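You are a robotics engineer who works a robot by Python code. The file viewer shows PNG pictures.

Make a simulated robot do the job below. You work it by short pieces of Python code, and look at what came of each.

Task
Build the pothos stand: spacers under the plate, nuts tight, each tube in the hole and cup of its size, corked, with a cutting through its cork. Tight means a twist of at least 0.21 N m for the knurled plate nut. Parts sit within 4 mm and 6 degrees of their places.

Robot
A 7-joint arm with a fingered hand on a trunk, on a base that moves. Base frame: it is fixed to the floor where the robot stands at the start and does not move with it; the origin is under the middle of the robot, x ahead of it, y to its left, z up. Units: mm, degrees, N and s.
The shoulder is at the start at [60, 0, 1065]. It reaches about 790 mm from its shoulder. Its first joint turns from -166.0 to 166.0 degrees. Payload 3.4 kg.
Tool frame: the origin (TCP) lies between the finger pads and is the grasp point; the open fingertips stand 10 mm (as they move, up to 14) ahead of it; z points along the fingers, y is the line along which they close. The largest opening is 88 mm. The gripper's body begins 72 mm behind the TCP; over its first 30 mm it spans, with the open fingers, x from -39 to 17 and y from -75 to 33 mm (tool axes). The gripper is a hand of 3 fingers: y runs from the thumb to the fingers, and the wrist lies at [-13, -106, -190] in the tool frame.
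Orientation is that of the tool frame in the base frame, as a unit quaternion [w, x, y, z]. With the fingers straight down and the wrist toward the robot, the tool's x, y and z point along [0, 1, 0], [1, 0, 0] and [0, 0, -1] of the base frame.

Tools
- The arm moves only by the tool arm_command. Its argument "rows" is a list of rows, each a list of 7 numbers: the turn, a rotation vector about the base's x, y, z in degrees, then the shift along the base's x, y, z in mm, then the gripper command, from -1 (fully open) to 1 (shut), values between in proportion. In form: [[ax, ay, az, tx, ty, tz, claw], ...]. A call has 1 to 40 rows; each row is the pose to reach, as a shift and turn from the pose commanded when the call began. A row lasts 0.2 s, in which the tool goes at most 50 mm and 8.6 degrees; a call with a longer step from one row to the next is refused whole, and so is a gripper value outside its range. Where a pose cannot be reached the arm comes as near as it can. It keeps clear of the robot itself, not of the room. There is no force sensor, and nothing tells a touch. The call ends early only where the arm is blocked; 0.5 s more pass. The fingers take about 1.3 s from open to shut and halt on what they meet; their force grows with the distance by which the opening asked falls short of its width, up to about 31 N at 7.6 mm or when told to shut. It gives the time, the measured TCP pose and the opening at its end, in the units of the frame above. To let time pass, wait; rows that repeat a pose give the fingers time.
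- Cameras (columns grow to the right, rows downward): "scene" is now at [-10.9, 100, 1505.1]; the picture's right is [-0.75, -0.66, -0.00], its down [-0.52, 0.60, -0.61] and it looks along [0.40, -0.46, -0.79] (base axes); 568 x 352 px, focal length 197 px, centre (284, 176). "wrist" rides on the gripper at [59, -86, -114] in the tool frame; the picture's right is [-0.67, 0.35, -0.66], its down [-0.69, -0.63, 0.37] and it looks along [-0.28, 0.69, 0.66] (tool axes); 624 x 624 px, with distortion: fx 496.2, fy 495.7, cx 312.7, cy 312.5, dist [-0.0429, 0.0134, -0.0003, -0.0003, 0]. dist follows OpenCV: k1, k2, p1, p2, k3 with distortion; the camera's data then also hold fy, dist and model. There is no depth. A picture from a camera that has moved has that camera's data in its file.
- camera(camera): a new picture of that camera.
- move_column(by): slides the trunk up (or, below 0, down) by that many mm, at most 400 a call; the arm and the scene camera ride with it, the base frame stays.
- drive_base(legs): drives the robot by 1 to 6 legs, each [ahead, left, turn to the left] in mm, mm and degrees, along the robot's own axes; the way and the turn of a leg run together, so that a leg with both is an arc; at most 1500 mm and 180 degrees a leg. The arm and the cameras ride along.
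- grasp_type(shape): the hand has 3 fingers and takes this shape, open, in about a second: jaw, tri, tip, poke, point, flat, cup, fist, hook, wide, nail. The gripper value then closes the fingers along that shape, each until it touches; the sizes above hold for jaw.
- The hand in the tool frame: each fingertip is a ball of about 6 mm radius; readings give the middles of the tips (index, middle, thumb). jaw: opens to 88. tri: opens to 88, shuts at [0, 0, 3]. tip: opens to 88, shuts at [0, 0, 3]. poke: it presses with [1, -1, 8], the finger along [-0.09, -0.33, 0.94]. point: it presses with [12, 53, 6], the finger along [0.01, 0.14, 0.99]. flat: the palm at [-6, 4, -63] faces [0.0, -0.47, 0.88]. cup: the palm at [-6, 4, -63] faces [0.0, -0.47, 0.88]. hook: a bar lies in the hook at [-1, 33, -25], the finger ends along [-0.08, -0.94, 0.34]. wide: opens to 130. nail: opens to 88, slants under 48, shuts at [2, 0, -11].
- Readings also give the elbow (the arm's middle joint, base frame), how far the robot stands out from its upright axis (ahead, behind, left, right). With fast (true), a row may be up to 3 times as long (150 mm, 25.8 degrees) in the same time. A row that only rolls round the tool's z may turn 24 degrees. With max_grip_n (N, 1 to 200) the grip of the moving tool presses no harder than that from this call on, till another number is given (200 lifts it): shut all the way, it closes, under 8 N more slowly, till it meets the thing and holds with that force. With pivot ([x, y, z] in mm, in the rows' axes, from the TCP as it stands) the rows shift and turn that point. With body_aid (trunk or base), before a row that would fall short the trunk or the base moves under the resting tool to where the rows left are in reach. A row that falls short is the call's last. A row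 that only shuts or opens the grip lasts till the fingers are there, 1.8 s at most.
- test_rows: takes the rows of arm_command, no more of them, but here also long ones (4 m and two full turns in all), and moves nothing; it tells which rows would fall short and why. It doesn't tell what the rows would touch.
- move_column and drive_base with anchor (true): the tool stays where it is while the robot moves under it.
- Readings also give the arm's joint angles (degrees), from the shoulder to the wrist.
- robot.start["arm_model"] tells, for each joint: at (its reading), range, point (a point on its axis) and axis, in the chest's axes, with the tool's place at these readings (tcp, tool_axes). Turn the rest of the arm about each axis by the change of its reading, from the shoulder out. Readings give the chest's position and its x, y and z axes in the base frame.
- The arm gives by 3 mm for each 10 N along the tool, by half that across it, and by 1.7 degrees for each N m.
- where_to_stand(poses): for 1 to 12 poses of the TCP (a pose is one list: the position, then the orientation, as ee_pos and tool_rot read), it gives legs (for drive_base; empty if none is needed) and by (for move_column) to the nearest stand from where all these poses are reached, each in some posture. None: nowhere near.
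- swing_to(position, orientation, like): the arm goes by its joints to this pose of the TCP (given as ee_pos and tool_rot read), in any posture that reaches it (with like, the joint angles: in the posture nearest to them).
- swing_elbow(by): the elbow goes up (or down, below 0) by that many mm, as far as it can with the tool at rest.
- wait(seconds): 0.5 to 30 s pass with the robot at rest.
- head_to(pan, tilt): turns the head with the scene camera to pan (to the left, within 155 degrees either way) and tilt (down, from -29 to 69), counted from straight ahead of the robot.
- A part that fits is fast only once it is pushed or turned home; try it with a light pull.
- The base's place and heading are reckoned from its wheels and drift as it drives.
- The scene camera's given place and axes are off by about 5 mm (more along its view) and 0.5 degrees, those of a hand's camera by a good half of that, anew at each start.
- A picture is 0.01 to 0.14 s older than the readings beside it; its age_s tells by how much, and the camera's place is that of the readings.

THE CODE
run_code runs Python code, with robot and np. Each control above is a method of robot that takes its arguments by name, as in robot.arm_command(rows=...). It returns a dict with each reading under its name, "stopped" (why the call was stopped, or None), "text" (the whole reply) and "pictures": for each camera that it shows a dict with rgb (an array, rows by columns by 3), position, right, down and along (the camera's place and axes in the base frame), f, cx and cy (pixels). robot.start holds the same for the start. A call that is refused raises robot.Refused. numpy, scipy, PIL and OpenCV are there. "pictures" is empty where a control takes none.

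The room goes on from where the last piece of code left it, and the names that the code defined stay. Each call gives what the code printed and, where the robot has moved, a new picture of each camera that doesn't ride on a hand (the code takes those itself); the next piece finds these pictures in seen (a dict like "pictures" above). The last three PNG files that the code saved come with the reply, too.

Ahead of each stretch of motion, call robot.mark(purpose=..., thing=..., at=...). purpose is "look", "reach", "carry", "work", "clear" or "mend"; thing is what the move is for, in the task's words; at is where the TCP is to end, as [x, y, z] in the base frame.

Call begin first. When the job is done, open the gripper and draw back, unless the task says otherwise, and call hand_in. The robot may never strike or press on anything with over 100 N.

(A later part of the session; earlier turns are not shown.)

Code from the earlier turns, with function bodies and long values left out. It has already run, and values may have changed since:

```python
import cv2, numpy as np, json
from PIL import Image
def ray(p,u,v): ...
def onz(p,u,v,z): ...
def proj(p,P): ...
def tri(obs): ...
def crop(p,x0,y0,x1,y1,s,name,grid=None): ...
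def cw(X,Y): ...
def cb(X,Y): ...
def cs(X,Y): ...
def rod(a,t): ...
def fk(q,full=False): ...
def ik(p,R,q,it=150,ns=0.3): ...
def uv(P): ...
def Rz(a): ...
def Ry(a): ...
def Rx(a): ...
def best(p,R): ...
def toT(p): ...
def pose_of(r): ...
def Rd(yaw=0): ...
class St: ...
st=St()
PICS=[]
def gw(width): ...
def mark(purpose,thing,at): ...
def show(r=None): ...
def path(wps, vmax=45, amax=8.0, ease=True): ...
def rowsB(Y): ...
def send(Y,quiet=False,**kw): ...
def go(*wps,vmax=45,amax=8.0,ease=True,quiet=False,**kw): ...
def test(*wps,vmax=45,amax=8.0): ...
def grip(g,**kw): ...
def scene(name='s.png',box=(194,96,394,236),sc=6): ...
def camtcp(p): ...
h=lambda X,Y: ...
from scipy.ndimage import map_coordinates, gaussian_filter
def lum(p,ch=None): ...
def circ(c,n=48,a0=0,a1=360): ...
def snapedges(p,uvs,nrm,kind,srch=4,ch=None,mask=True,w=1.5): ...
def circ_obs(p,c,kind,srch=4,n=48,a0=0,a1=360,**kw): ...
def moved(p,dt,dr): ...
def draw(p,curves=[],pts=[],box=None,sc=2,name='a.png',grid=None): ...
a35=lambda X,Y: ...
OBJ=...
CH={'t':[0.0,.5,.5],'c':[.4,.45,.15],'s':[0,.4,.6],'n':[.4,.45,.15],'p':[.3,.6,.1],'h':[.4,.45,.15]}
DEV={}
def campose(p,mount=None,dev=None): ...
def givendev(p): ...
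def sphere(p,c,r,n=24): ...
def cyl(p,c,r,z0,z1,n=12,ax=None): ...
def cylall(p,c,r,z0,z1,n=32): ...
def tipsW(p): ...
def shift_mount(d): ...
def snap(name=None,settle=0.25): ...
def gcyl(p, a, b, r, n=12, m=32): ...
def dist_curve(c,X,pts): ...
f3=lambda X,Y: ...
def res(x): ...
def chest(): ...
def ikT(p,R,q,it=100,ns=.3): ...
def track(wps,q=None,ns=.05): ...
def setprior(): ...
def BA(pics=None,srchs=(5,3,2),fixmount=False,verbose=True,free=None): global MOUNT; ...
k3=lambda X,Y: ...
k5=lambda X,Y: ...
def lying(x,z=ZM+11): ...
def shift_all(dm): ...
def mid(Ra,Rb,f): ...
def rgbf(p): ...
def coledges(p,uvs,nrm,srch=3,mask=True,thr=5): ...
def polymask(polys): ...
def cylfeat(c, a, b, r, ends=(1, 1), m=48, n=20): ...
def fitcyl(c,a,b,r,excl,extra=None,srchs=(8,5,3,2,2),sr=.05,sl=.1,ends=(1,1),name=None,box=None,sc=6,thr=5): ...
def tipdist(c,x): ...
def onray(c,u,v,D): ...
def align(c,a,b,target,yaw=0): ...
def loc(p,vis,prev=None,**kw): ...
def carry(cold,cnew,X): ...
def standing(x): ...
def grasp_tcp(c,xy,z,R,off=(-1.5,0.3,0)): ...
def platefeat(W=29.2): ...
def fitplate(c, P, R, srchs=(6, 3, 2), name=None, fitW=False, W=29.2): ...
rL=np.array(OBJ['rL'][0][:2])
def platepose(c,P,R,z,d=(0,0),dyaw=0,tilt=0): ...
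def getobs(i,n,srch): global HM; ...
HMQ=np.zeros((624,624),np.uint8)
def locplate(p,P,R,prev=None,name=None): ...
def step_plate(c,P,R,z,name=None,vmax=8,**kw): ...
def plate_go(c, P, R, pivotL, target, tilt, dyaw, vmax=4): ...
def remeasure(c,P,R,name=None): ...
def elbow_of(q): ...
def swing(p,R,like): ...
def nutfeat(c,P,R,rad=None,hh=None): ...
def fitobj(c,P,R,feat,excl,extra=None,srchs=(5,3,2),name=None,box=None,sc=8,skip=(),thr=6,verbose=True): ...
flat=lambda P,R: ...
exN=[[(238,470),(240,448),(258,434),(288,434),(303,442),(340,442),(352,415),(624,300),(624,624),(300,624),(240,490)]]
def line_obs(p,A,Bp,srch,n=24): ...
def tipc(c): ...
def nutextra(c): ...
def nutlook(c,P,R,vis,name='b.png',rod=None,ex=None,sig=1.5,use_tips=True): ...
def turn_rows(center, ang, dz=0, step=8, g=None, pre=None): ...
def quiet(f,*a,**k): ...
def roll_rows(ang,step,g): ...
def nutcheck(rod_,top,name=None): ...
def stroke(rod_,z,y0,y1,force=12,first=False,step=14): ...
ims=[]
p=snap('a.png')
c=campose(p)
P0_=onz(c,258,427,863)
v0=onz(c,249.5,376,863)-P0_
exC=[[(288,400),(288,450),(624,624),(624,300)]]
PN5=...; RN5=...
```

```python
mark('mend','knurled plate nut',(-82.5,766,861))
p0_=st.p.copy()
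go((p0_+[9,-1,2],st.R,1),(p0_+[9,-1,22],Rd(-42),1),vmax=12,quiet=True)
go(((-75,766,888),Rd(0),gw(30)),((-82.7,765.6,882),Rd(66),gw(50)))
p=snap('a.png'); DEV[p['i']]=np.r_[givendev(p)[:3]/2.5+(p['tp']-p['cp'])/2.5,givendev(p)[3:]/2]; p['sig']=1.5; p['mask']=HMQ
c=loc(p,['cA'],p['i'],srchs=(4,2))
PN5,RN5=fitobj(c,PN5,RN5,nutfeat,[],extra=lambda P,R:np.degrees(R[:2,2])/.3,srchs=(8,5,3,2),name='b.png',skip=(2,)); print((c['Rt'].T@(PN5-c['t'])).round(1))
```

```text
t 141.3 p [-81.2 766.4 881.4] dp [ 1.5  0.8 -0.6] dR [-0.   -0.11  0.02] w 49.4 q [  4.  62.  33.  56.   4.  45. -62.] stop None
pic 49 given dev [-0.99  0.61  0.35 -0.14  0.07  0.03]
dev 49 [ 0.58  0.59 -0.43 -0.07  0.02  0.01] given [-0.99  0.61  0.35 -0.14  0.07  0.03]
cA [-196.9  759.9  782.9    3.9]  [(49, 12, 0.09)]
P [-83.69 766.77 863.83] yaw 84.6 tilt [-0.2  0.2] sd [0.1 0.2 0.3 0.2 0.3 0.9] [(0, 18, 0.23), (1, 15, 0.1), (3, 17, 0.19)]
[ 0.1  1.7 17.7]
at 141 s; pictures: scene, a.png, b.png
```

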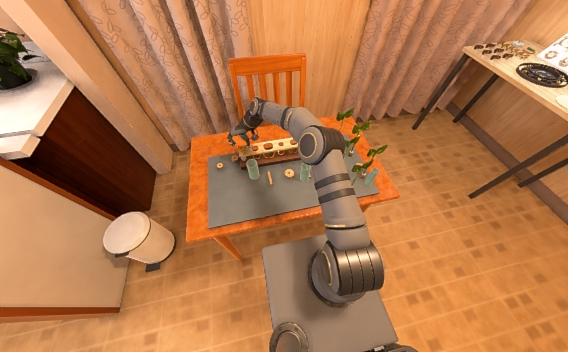

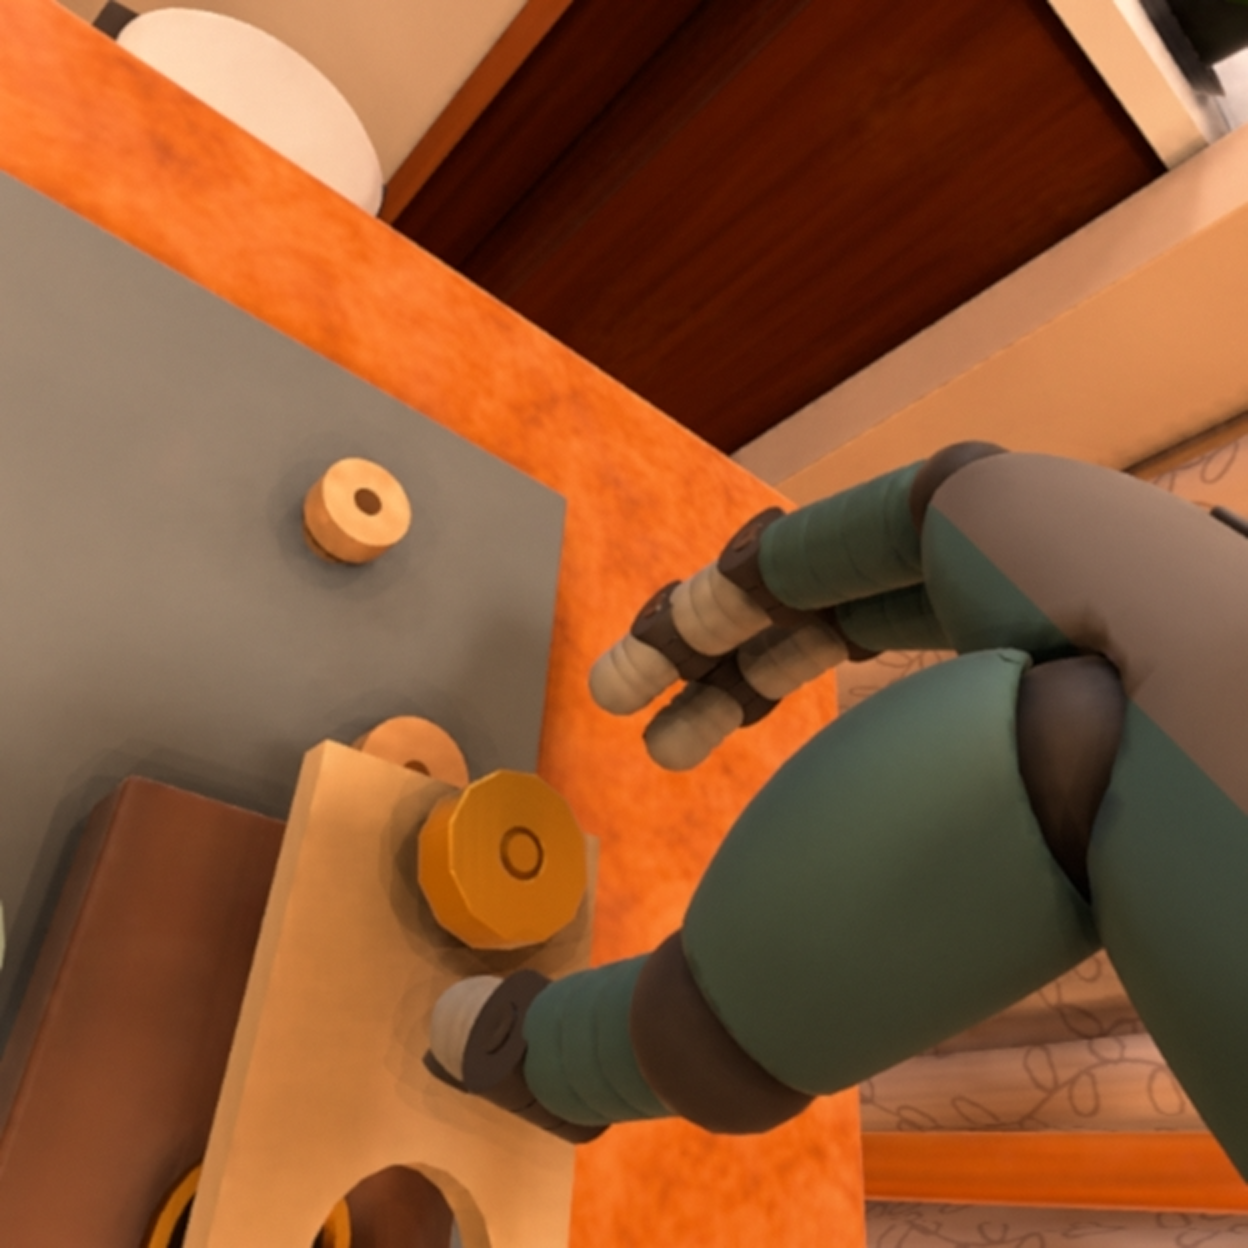

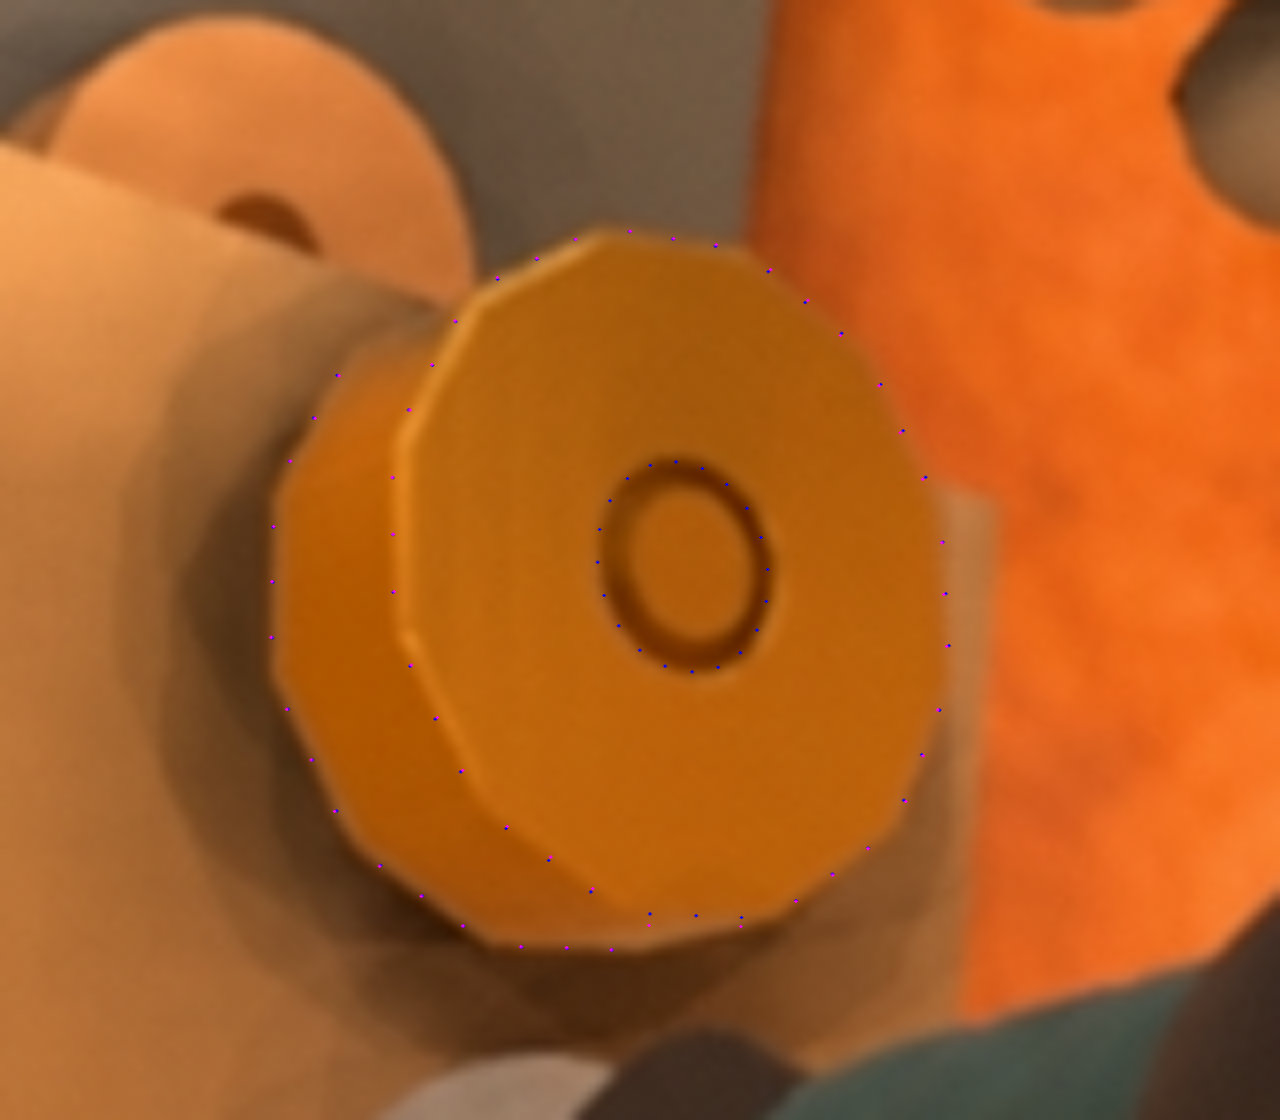

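```python
GC=np.array([-1.1,-0.4,0])
exO=[[(205,500),(235,480),(275,478),(305,470),(340,440),(352,415),(624,300),(624,624),(300,624),(205,560)]]
def hyaw(R): return (np.degrees(np.arctan2(R[1,1],R[0,1]))-90+180)%360-180
def nutsee(P,yaw,ex,tries=(0,),top=None):
    p=quiet(snap,settle=.15); g=givendev(p); DEV[p['i']]=np.r_[g[:3]/2.5+(p['tp']-p['cp'])/2.5,g[3:]/2]; c=campose(p); best=None
    pri=lambda P_,R_:np.r_[np.degrees(R_[:2,2])/.3]
    for dy in tries:
        P_,R_=fitobj(c,P,Rz(yaw+dy),nutfeat,ex,extra=pri,srchs=(8,5,3,2),verbose=False,skip=(2,))
        if best is None or fitobj.cost<best[0]: best=(fitobj.cost,P_,R_)
    _,P_,R_=best; ny=np.degrees(np.arctan2(R_[1,0],R_[0,0])); inh=c['Rt'].T@(P_-c['t'])
    x_,y_=proj(c,P_)[0]; tile=draw(c,[P_+nutfeat(c,P_,R_)[0][:72:2]@R_.T],box=(int(x_)-62,int(y_)-55,int(x_)+48,int(y_)+50),sc=3,name=None)
    print('  pic',p['i'],'nut',P_.round(1),'in hand',inh.round(1),'yaw %.1f rel %.1f'%(ny,(ny-hyaw(c['Rt']))%30),'hand dyaw %.2f'%g[5],'w',st.r['grip_width'],'cost %.2f'%best[0],'t',st.r['clock'])
    TILES.append(tile); return c,P_,ny,inh
def showtiles(name='a.png',n=4):
    T=TILES+[np.zeros_like(TILES[0])]*(-len(TILES)%n); Image.fromarray(np.vstack([np.hstack(T[k:k+n]) for k in range(0,len(T),n)])).save(name)
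N=St()
def nut_grip_turn(y1,force=12,step=8,zoff=-2.3):
    # hand open at the nut, N.c/N.P/N.yaw known
    print('close',end=''); r=grip(1,max_grip_n=force,quiet=True); print(r['fingertips'])
    if not 16.5<r['grip_width']<24: print('bad grip',r['grip_width']); return False
    ang=y1-hyaw(st.R); cen=st.p+st.R@GC
    send(turn_rows(cen,ang,dz=ang/360*1.25,step=step),quiet=True)
    N.c,N.P,ny,inh=nutsee(np.r_[N.P[:2],N.P[2]+ang/360*1.25],N.yaw+ang,exN,tries=(0,10,20)); N.slip=(ny-(N.yaw+ang)+10)%30-10; N.yaw=ny; print('  turned',round(ang),'slip mod 30',round(N.slip,1))
    return np.linalg.norm(inh[:2]-GC[:2])<2.6 and 16.5<st.r['grip_width']<24
def nut_back(ymax,zoff=-2.3,step=8):
    y0=ymax-((ymax-(N.yaw+15+2))%30)
    R_=Rd(y0); tgt=np.r_[N.P[:2],N.P[2]+zoff]-R_@GC-N.off
    cur=hyaw(st.R); d=tgt-st.p; g=gw(48)
    Y=roll_rows(y0-cur,16,g); Y[:,3:6]=d
    send(np.vstack([[0,0,0,0,0,0,g],[0,0,0,*d,g],Y]),quiet=True)
    N.c,N.P,N.yaw,inh=nutsee(N.P,N.yaw,exO,tries=(0,10,-10))
    err=inh-GC-[0,0,zoff]
    if np.linalg.norm(err[:2])>4: print('off',err); return False
    if np.linalg.norm(err[:2])>1.3:
        e=st.R@err; e[2]=0; go((st.p+e*.8,st.R),quiet=True); N.off=N.off-e*.5; print('  centred by',e.round(1))
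    return True
TILES=[]
N.c,N.P,N.yaw=c,PN5,84.6; N.off=np.array([0.3,0.6,0.3])
R_=Rd(69); tgt=np.r_[N.P[:2],N.P[2]-2.3]-R_@GC-N.off
mark('work','knurled plate nut',tgt)
go((tgt,R_,gw(48)),vmax=10)
N.c,N.P,N.yaw,inh=nutsee(N.P,N.yaw,exO)
if np.linalg.norm(inh[:2]-GC[:2])<2: ok=nut_grip_turn(-41); print(ok)
showtiles()
```

```text
t 142.5 p [-84.4 765.5 858.9] dp [ 0.3  0.2 -2.3] dR [-0.11 -0.23  0.04] w 48.6 q [  3.  67.  33.  53.   3.  46. -66.] stop None
  pic 50 nut [-83.2 766.2 863.9] in hand [-1.3 -1.1 -4. ] yaw 85.2 rel 16.2 hand dyaw -0.11 w 48.6 cost 0.76 t 142.5
close[[5.1, 14.3, 2.9], [-9.9, 14.8, 2.5], [0.4, -18.0, 3.2]]
  pic 51 nut [-84.6 767.2 864.7] in hand [-0.6 -0.6 -3.7] yaw -24.8 rel 16.2 hand dyaw -0.10 w 20.1 cost 0.96 t 148.6
  turned -110 slip mod 30 0.0
True
at 149 s; pictures: scene, a.png
```

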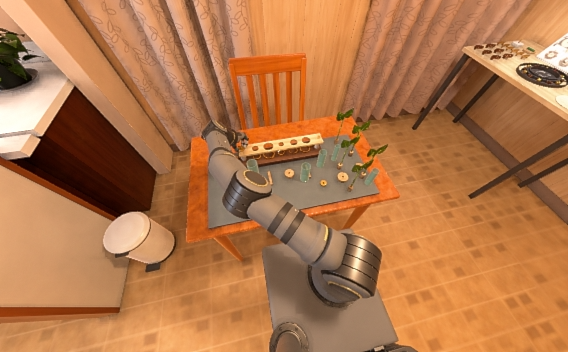

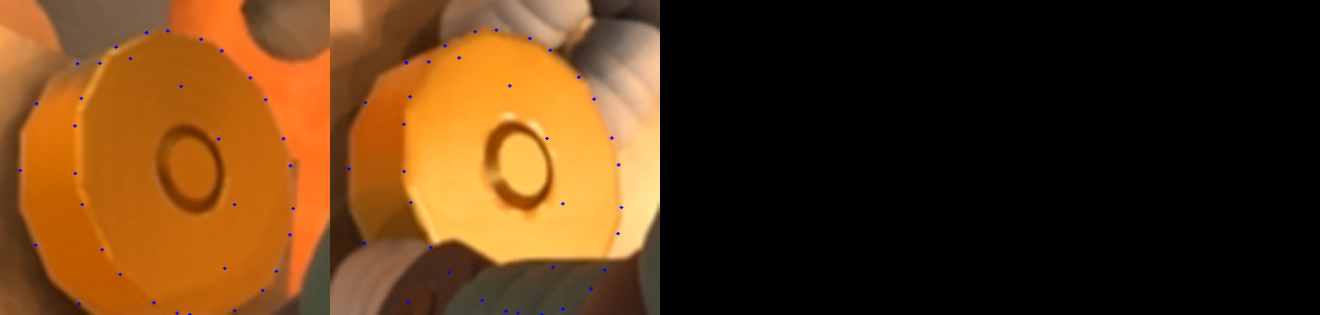

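```python
def nutsee(P,yaw,ex,tries=(0,)):
    p=quiet(snap,settle=.15); g=givendev(p); DEV[p['i']]=np.r_[g[:3]/2.5+(p['tp']-p['cp'])/2.5,g[3:]/2]; c=campose(p); best=None
    P=np.r_[P[:2],N.top]
    pri=lambda P_,R_:np.r_[np.degrees(R_[:2,2])/.3,(P_[2]-N.top)/.35]
    for dy in tries:
        P_,R_=fitobj(c,P,Rz(yaw+dy),nutfeat,ex,extra=pri,srchs=(8,5,3,2),verbose=False,skip=(2,))
        if best is None or fitobj.cost<best[0]: best=(fitobj.cost,P_,R_)
    _,P_,R_=best; ny=np.degrees(np.arctan2(R_[1,0],R_[0,0])); inh=c['Rt'].T@(P_-c['t'])
    x_,y_=proj(c,P_)[0]; X,_,id_=nutfeat(c,P_,R_); tile=draw(c,[P_+X[(id_==0)|(id_==1)][::2]@R_.T],box=(int(x_)-62,int(y_)-55,int(x_)+48,int(y_)+50),sc=3,name=None)
    print('  pic',p['i'],'nut',P_.round(1),'in hand',inh.round(1),'yaw %.1f rel %.1f'%(ny,(ny-hyaw(c['Rt']))%30),'hand dyaw %.2f'%g[5],'w',st.r['grip_width'],'cost %.2f'%best[0],'t',st.r['clock'])
    TILES.append(tile); P_=np.r_[P_[:2],N.top]; return c,P_,ny,inh
def nut_grip_turn(y1,force=12,step=8):
    print('close',end=''); r=grip(1,max_grip_n=force,quiet=True); print(r['fingertips'])
    if not 15.5<r['grip_width']<24: print('bad grip',r['grip_width']); return False
    ang=y1-hyaw(st.R); cen=st.p+st.R@GC
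    send(turn_rows(cen,ang,dz=ang/360*1.25,step=step),quiet=True); N.top+=ang/360*1.25
    N.c,N.P,ny,inh=nutsee(N.P,N.yaw+ang,exN,tries=(0,10,20)); N.slip=(ny-(N.yaw+ang)+10)%30-10; N.yaw=ny; print('  turned',round(ang),'slip mod 30',round(N.slip,1),'top',round(N.top,2),st.r['fingertips'])
    return np.linalg.norm(inh[:2]-GC[:2])<2.6 and 15.5<st.r['grip_width']<24
N.top=863.3; N.P=np.array([-83.6,766.8,N.top]); TILES=[]
for k in range(3):
    if not nut_back(72): break
    if not nut_grip_turn(-42) or abs(N.slip)>5: break
showtiles()
```

```text
pic 52 nut [-84.  766.8 863.5] in hand [-1.7 -0.5 -1.7] yaw -23.9 rel 13.9 hand dyaw -0.05 w 47.1 cost 0.68 t 152.1
close[[5.3, 15.2, 4.4], [-10.7, 15.0, 2.6], [0.9, -17.9, 1.9]]
  pic 53 nut [-84.3 766.6 863.3] in hand [-0.7 -0.3 -2. ] yaw -116.0 rel 15.9 hand dyaw 0.01 w 20.2 cost 1.02 t 156.9
  turned -94 slip mod 30 2.0 top 862.97 [[5.3, 14.6, 3.4], [-9.2, 15.5, 2.7], [1.2, -17.9, 2.0]]
  pic 54 nut [-84.1 766.4 862.7] in hand [-1.  -0.7 -2. ] yaw -116.6 rel 12.4 hand dyaw 0.20 w 47.7 cost 0.61 t 160.8
close[[5.0, 14.6, 2.8], [-9.1, 14.9, 3.3], [-0.1, -17.9, 2.5]]
  pic 55 nut [-83.4 766.7 863.1] in hand [-0.3 -0.2 -2.9] yaw -178.4 rel 13.6 hand dyaw 0.04 w 20.7 cost 1.07 t 165.9
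  turned -93 slip mod 30 1.1 top 862.65 [[5.1, 14.7, 3.0], [-9.4, 15.6, 2.0], [1.0, -17.2, 1.7]]
  pic 56 nut [-83.6 767.  862.9] in hand [-1.5 -0.5 -1.9] yaw -177.7 rel 13.6 hand dyaw 0.13 w 49.8 cost 0.73 t 169.3
close[[5.3, 15.0, 3.9], [-8.7, 15.5, 3.5], [-0.2, -18.1, 1.3]]
  pic 57 nut [-83.3 767.6 862.7] in hand [ 0.  -0.1 -2.6] yaw 122.7 rel 14.8 hand dyaw -0.14 w 20.5 cost 1.03 t 174.3
  turned -91 slip mod 30 1.1 top 862.34 [[5.9, 15.1, 3.6], [-8.8, 13.8, 2.4], [2.3, -17.2, 1.5]]
at 174 s; pictures: scene, a.png
```

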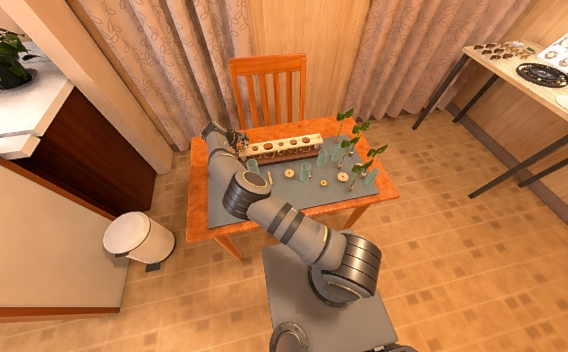

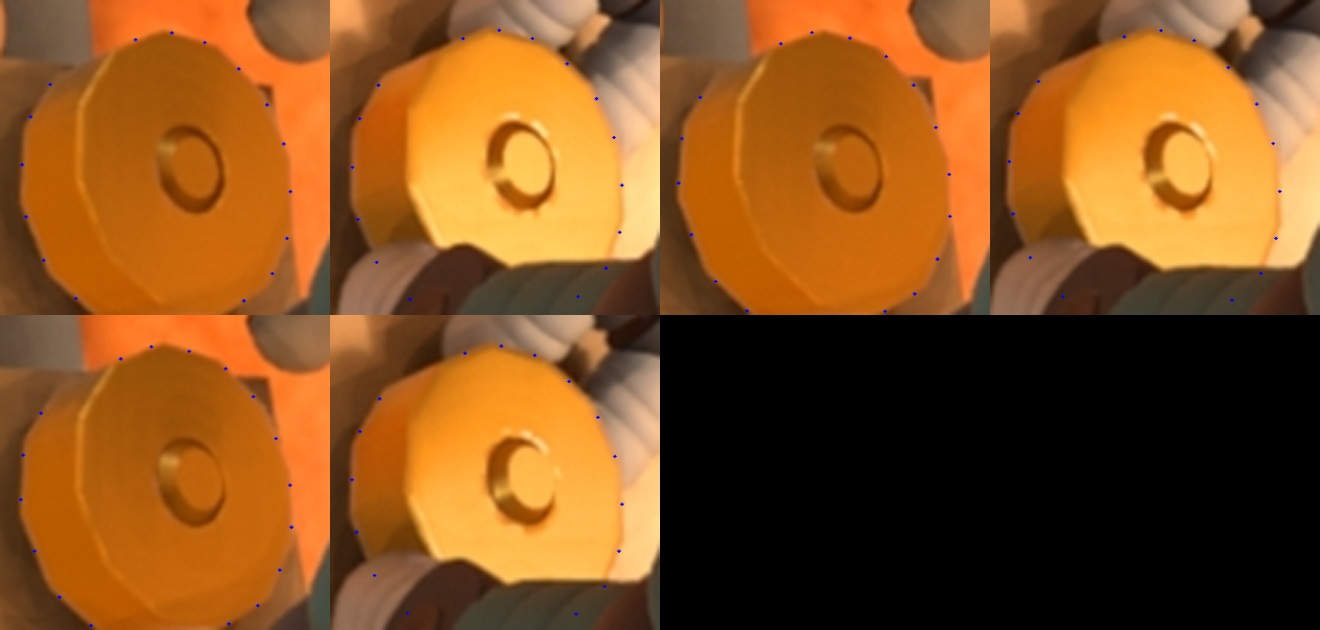

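```python
TILES=[]
for k in range(4):
    if not nut_back(66): break
    if not nut_grip_turn(hyaw(st.R)-91) or abs(N.slip)>5: break
showtiles()
```

```text
pic 58 nut [-83.7 766.4 862.8] in hand [-0.5 -0.8 -2.9] yaw 121.0 rel 11.2 hand dyaw 0.03 w 48.0 cost 0.92 t 177.8
close[[5.2, 14.9, 3.6], [-10.1, 14.3, 3.8], [0.1, -18.4, 2.8]]
  pic 59 nut [-83.6 767.2 862.3] in hand [-0.5 -1.  -2.4] yaw 37.9 rel 19.3 hand dyaw -0.28 w 16.2 cost 0.99 t 182.5
  turned -91 slip mod 30 7.9 top 862.02 [[6.0, 14.3, 4.6], [-8.9, 13.4, 3.2], [-1.6, -18.6, 3.0]]
at 183 s; pictures: scene, a.png
```

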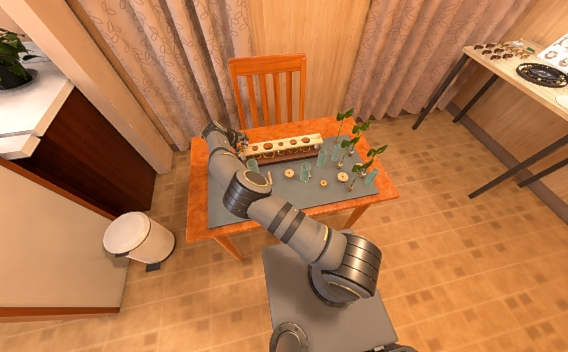

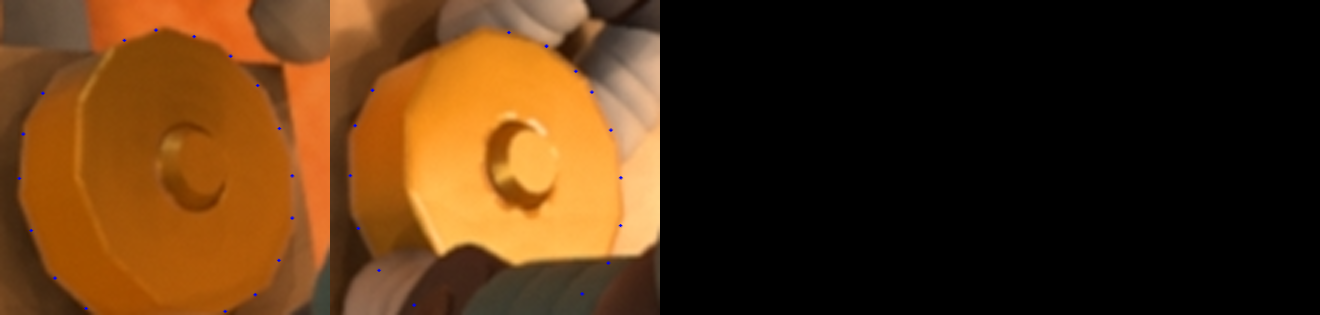

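```python
def more(ang,step=4,**kw):
    cen=st.p+st.R@GC; send(turn_rows(cen,ang,step=step),quiet=True,**kw)
    y_=N.yaw; N.c,N.P,N.yaw,inh=nutsee(N.P,N.yaw+ang/2,exN,tries=(0,)); print('  hand',ang,'nut',round(N.yaw-y_,1),st.r['fingertips'])
more(-8); showtiles()
c=N.c; crop(PICS[c['i']],200,340,380,500,7,'b.png')
```

```text
pic 60 nut [-83.9 766.7 862. ] in hand [-0.4 -0.8 -2.2] yaw 29.7 rel 19.0 hand dyaw -0.06 w 16.6 cost 1.15 t 183.5
  hand -8 nut -8.2 [[6.0, 14.3, 4.6], [-8.9, 13.4, 3.2], [1.3, -18.3, 2.4]]
at 184 s; pictures: scene, a.png, b.png
```

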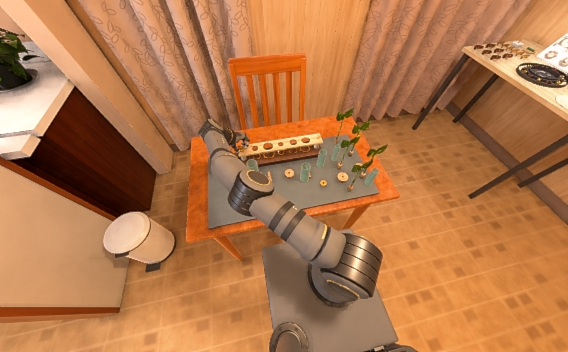

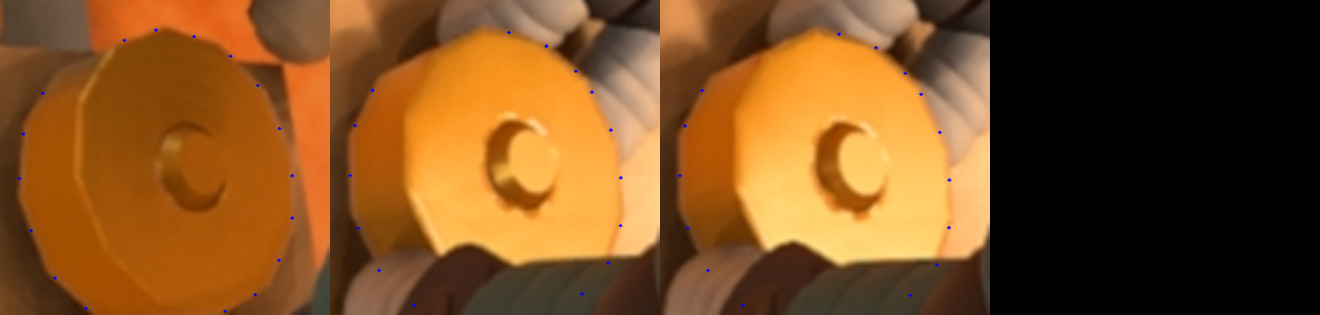

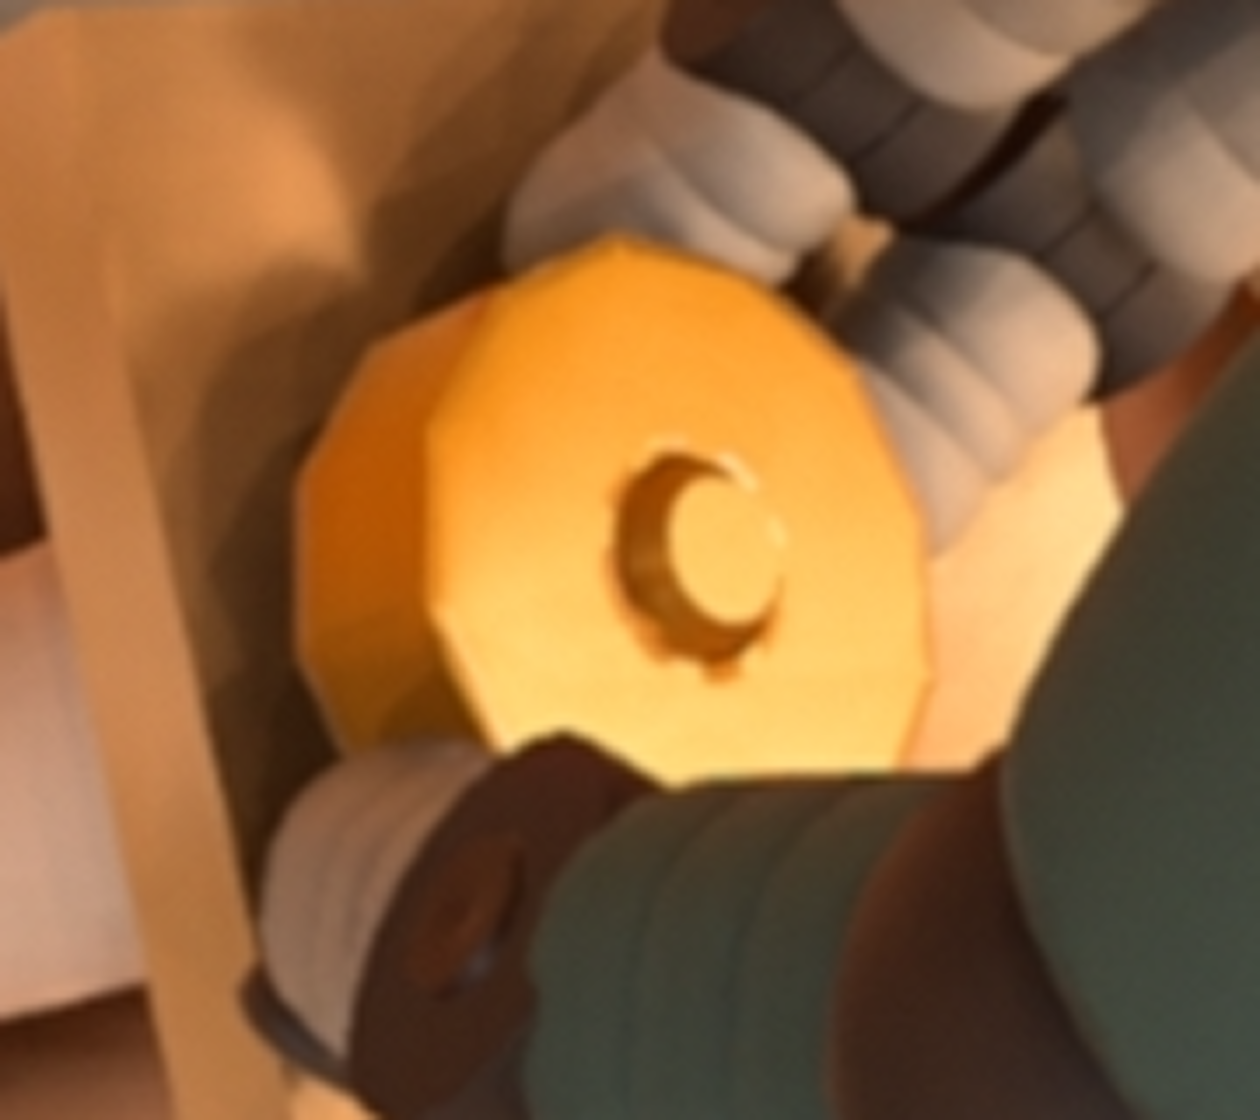

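```python
def proud(c,P):
    d=c['position'][:2]-P[:2]; a0=np.degrees(np.arctan2(d[1],d[0])); L=lum(PICS[c['i']],CH['n'])
    def score(z,r_,sg):
        s_=0
        for dr,w_ in ((-.25,1),(.25,-1)):
            q=proj(c,circ([P[0],P[1],P[2]+z,r_+dr],15,a0-55,a0+55)); s_+=w_*map_coordinates(L,[q[:,1],q[:,0]],order=1).mean()
        return sg*s_
    zs=np.arange(-1,6,.05); z1=zs[np.argmax([score(z,2.85,1) for z in zs])]
    zh=np.arange(-1,1,.05); z0=zh[np.argmax([score(z,4.2,-1) for z in zh])]
    return z1-z0
TILES=[]
print('proud',proud(N.c,np.array([-83.9,766.7,862.])))
for k in range(4):
    if not nut_back(66): break
    ok=nut_grip_turn(hyaw(st.R)-91); print('  proud %.2f'%proud(N.c,N.P))
    if not ok or not 9<(N.yaw-hyaw(st.R))%30<22: break
showtiles()
```

```text
proud 1.950000000000002
  pic 61 nut [-84.4 766.6 862.6] in hand [-1.7 -0.2 -3.3] yaw 27.4 rel 10.7 hand dyaw -0.01 w 47.9 cost 0.86 t 187.3
close[[5.3, 15.4, 2.4], [-10.3, 15.2, 3.6], [-0.3, -18.0, 1.6]]
  pic 62 nut [-84.2 766.7 862. ] in hand [-0.6 -0.6 -3.4] yaw -32.1 rel 12.1 hand dyaw 0.20 w 17.4 cost 0.99 t 192.4
  turned -91 slip mod 30 1.5 top 861.7 [[3.4, 15.5, 3.8], [-8.3, 14.7, 4.6], [0.7, -17.1, 2.9]]
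  proud 2.35
  pic 63 nut [-84.  766.6 861.9] in hand [-2.1 -0.4 -3.5] yaw -33.1 rel 12.0 hand dyaw 0.11 w 48.0 cost 0.71 t 196.5
close[[4.6, 14.9, 3.8], [-10.3, 16.1, 3.0], [-0.4, -18.7, 2.7]]
  pic 64 nut [-83.  765.1 861.8] in hand [-3.3 -0.9 -3. ] yaw -95.6 rel 10.5 hand dyaw 0.08 w 18.8 cost 1.06 t 201.5
  turned -91 slip mod 30 -1.5 top 861.39 [[5.2, 15.3, 3.8], [-10.3, 16.1, 3.0], [-0.8, -18.2, 2.6]]
  proud 2.60
  pic 65 nut [-83.6 763.9 861.7] in hand [-1.  -0.2 -3.9] yaw -93.2 rel 15.4 hand dyaw -0.10 w 47.4 cost 0.80 t 205.5
close[[3.9, 15.7, 2.2], [-9.1, 16.1, 3.1], [-0.2, -17.0, 1.7]]
  pic 66 nut [-82.8 764.9 861.2] in hand [-0.6  0.2 -2.5] yaw 179.3 rel 18.8 hand dyaw 0.21 w 20.4 cost 1.19 t 210.7
  turned -91 slip mod 30 3.5 top 861.07 [[5.9, 14.9, 2.8], [-9.4, 14.4, 3.3], [-0.2, -17.0, 1.7]]
  proud 3.00
  pic 67 nut [-83.4 764.5 861.3] in hand [-1.1 -0.1 -2.4] yaw 177.0 rel 10.8 hand dyaw 0.04 w 48.2 cost 0.88 t 214.1
close[[4.5, 15.0, 3.4], [-10.4, 14.6, 2.7], [0.0, -17.1, 1.8]]
  pic 68 nut [-83.4 764.8 861. ] in hand [-0.5 -0.1 -2.7] yaw 93.6 rel 18.1 hand dyaw 0.29 w 19.0 cost 1.09 t 219.0
  turned -91 slip mod 30 7.5 top 860.76 [[4.3, 14.7, 4.1], [-9.1, 15.3, 3.1], [0.0, -17.1, 1.8]]
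  proud 3.20
at 219 s; pictures: scene, a.png
```

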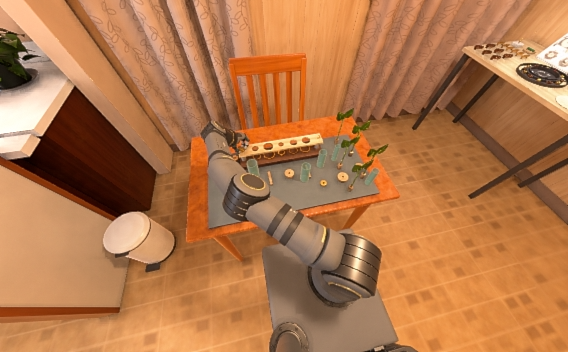

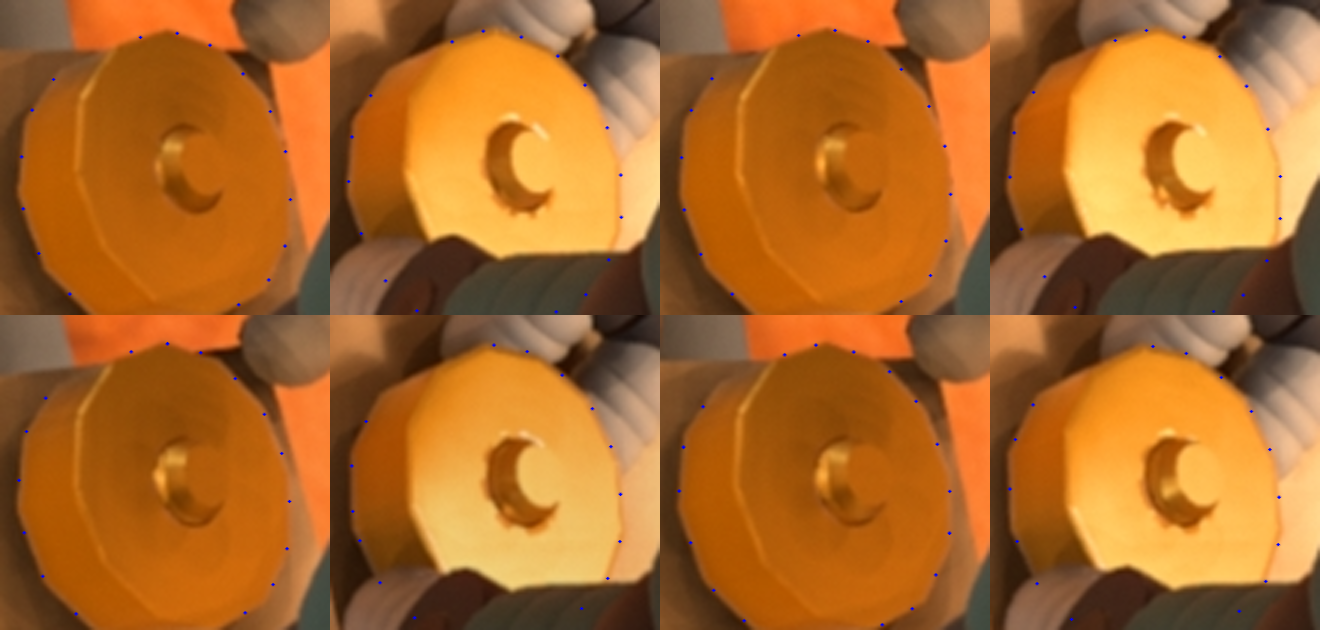

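```python
TILES=[]
def rel(): return (N.yaw-hyaw(st.R))%30
def half(ang):
    cen=st.p+st.R@GC; r0=rel(); send(turn_rows(cen,ang,dz=ang/360*1.25,step=8),quiet=True); N.top+=ang/360*1.25
    N.c,N.P,N.yaw,inh=nutsee(N.P,N.yaw+ang,exN,tries=(0,10,20)); print('  proud %.2f'%proud(N.c,N.P),'rel change %.1f'%((rel()-r0+10)%30-10))
    return np.linalg.norm(inh[:2]-GC[:2])<2.6 and abs((rel()-r0+10)%30-10)<4
nut_back(66) and nut_grip_turn(hyaw(st.R)-91); print('  proud %.2f'%proud(N.c,N.P))
if 9<rel()<21 and nut_back(66):
    ok=nut_grip_turn(hyaw(st.R)-45); print('  proud %.2f'%proud(N.c,N.P))
    if ok and 9<rel()<21: half(-46)
showtiles()
```

```text
pic 69 nut [-83.4 764.4 860.8] in hand [-1.2 -0.9 -1.3] yaw 93.2 rel 12.6 hand dyaw 0.20 w 48.3 cost 0.81 t 222.4
close[[5.0, 15.2, 4.0], [-10.1, 13.7, 3.2], [-0.4, -18.3, 1.5]]
  pic 70 nut [-84.3 764.6 860.3] in hand [-1.1 -0.7 -1.9] yaw 7.1 rel 17.4 hand dyaw 0.24 w 9.3 cost 1.26 t 227.5
  turned -91 slip mod 30 4.8 top 860.44 [[4.8, 0.4, 1.0], [-9.4, 10.1, 2.5], [5.2, -7.4, 0.2]]
  proud -1.95
  pic 71 nut [-84.6 762.7 860.4] in hand [-0.1 -0.8 -2.4] yaw 28.0 rel 3.9 hand dyaw -0.00 w 48.6 cost 1.29 t 230.6
close[[5.0, 10.2, 4.0], [-9.8, 21.0, 4.3], [0.0, -29.2, 3.1]]
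bad grip 28.1
  proud 6.50
at 232 s; pictures: scene, a.png
```

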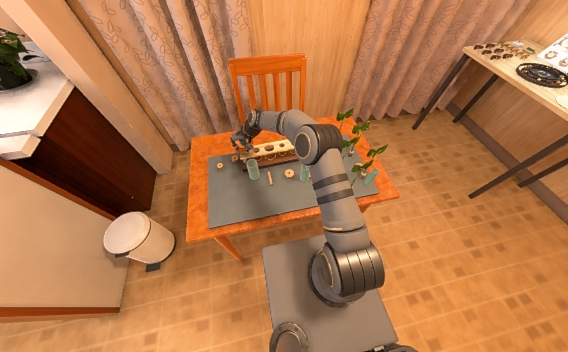

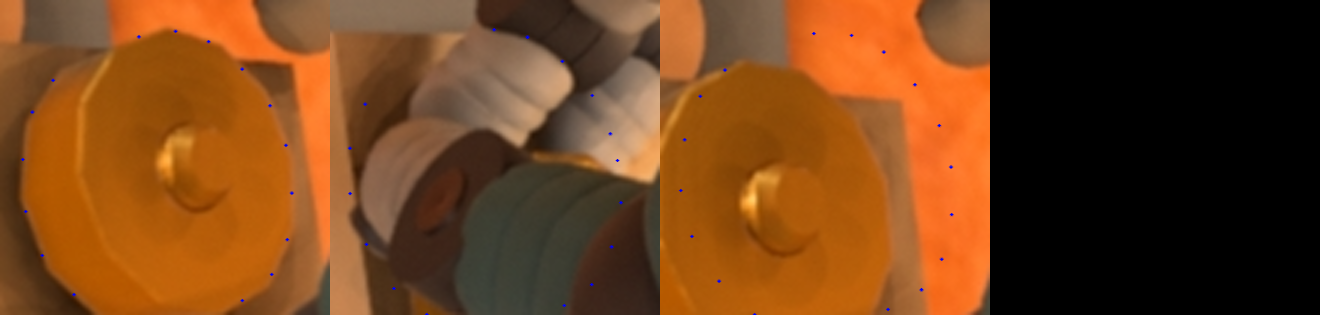

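```python
ims=[]
p=snap()
for i in (69,70,71,72):
    c=campose(PICS[i]); ims.append(draw(c,cylall(c,(-83.5,764.6),11,790.5,840,16)+[circ(OBJ[n][0],16) for n in ['cA','cB','cC','t4']],sc=1,name=None)); print(i,givendev(PICS[i]).round(1),PICS[i]['tips'].tolist())
Image.fromarray(np.vstack([np.hstack(ims[:2]),np.hstack(ims[2:])])).save('a.png')
c=campose(PICS[71]); P_=onz(c,*( np.array(proj(c,[-84.6,762.7,860.4])[0])+[-62+(775-660)/3,-55+210/3]),860.4); print(P_)
c=campose(PICS[72]); crop(PICS[72],180,350,360,520,6,'b.png',20)
```

```text
pic 72 given dev [-0.04 -0.3   0.39  0.22  0.24 -0.04]
69 [0.  0.5 2.5 0.  0.1 0.2] [[4.8, 29.9, 3.8], [-9.4, 30.3, 4.2], [-0.1, -30.6, 1.9]]
70 [0.  1.  0.8 0.6 0.2 0.2] [[4.8, 0.4, 1.0], [-9.4, 10.1, 2.5], [5.2, -7.4, 0.2]]
71 [ 0.4 -0.4  0.5  0.3  0.2 -0. ] [[4.4, 29.2, 4.6], [-8.2, 30.3, 2.7], [-0.9, -31.5, 1.6]]
72 [-0.  -0.3  0.4  0.2  0.2 -0. ] [[5.0, 10.2, 4.0], [-9.8, 21.0, 4.3], [0.0, -29.2, 3.1]]
[-79.95753011 753.60811947 860.4       ]
at 232 s; pictures: a.png, b.png
```

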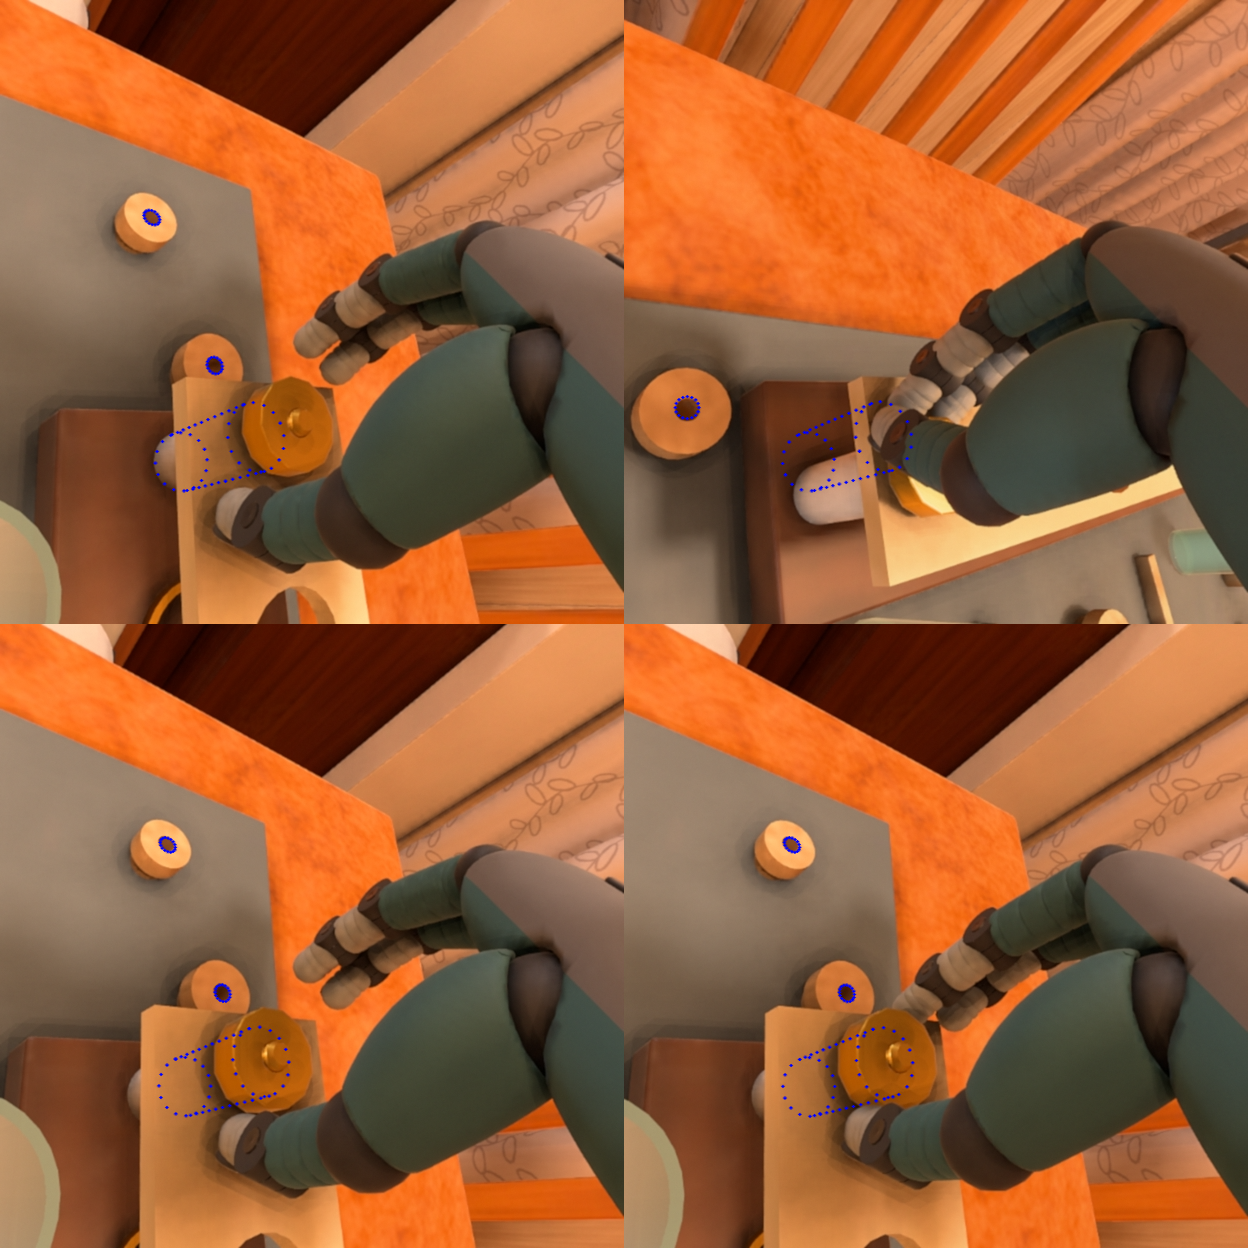

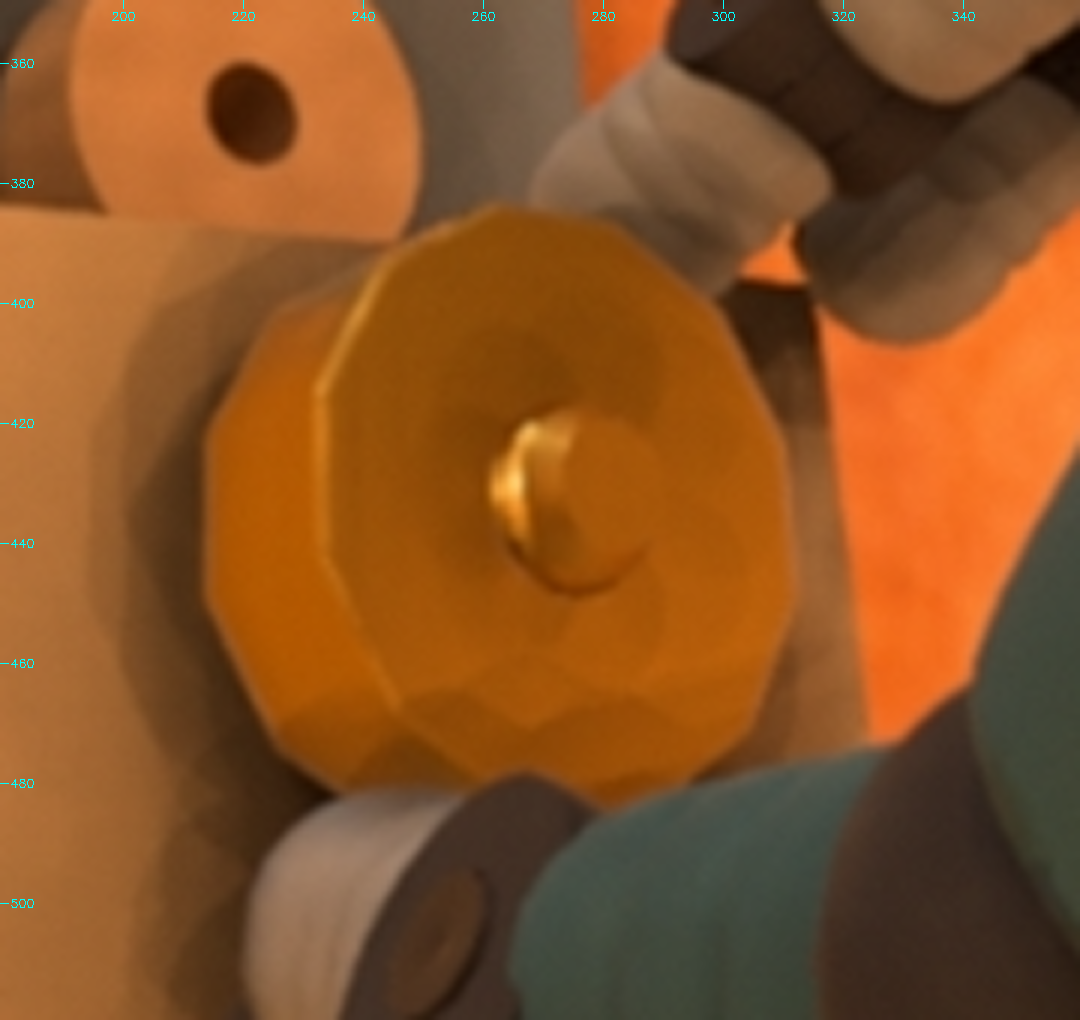

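```python
c=campose(PICS[72]); P0_=onz(c,275,433.5,860.5); v0=onz(c,263,383.5,860.5)-P0_
N.top=860.5
P_,R_=fitobj(c,P0_,Rz(np.degrees(np.arctan2(v0[1],v0[0]))),nutfeat,exO,extra=lambda P,R:np.r_[np.degrees(R[:2,2])/.3,(P[2]-N.top)/.35],skip=(2,)); print('proud',proud(c,P_))
N.P=np.r_[P_[:2],N.top]; N.yaw=np.degrees(np.arctan2(R_[1,0],R_[0,0]))
y0=66-((66-(N.yaw+15))%30); print(y0,hyaw(st.R))
mark('mend','knurled plate nut',N.P)
R_=Rd(y0); tgt=np.r_[N.P[:2],N.P[2]-2.3]-R_@GC-N.off
grip(gw(58),quiet=True); go((tgt,R_,gw(50)),vmax=6,quiet=True)
TILES=[]
N.c,N.P,N.yaw,inh=nutsee(N.P,N.yaw,exO); print('proud',proud(N.c,N.P)); showtiles()
```

```text
P [-80.31 753.47 860.87] yaw -166.3 tilt [0.  0.2] sd [0.1 0.2 0.2 0.3 0.3 1.2] [(0, 15, 0.26), (1, 10, 0.49), (3, 11, 1.22)]
proud 0.0
58.65869276037108 54.081688572165405
  pic 73 nut [-80.7 753.4 860.8] in hand [-2.1  0.2 -3.3] yaw -167.3 rel 14.2 hand dyaw -0.13 w 53.3 cost 1.03 t 234.6
proud 0.0
at 235 s; pictures: scene, a.png
```

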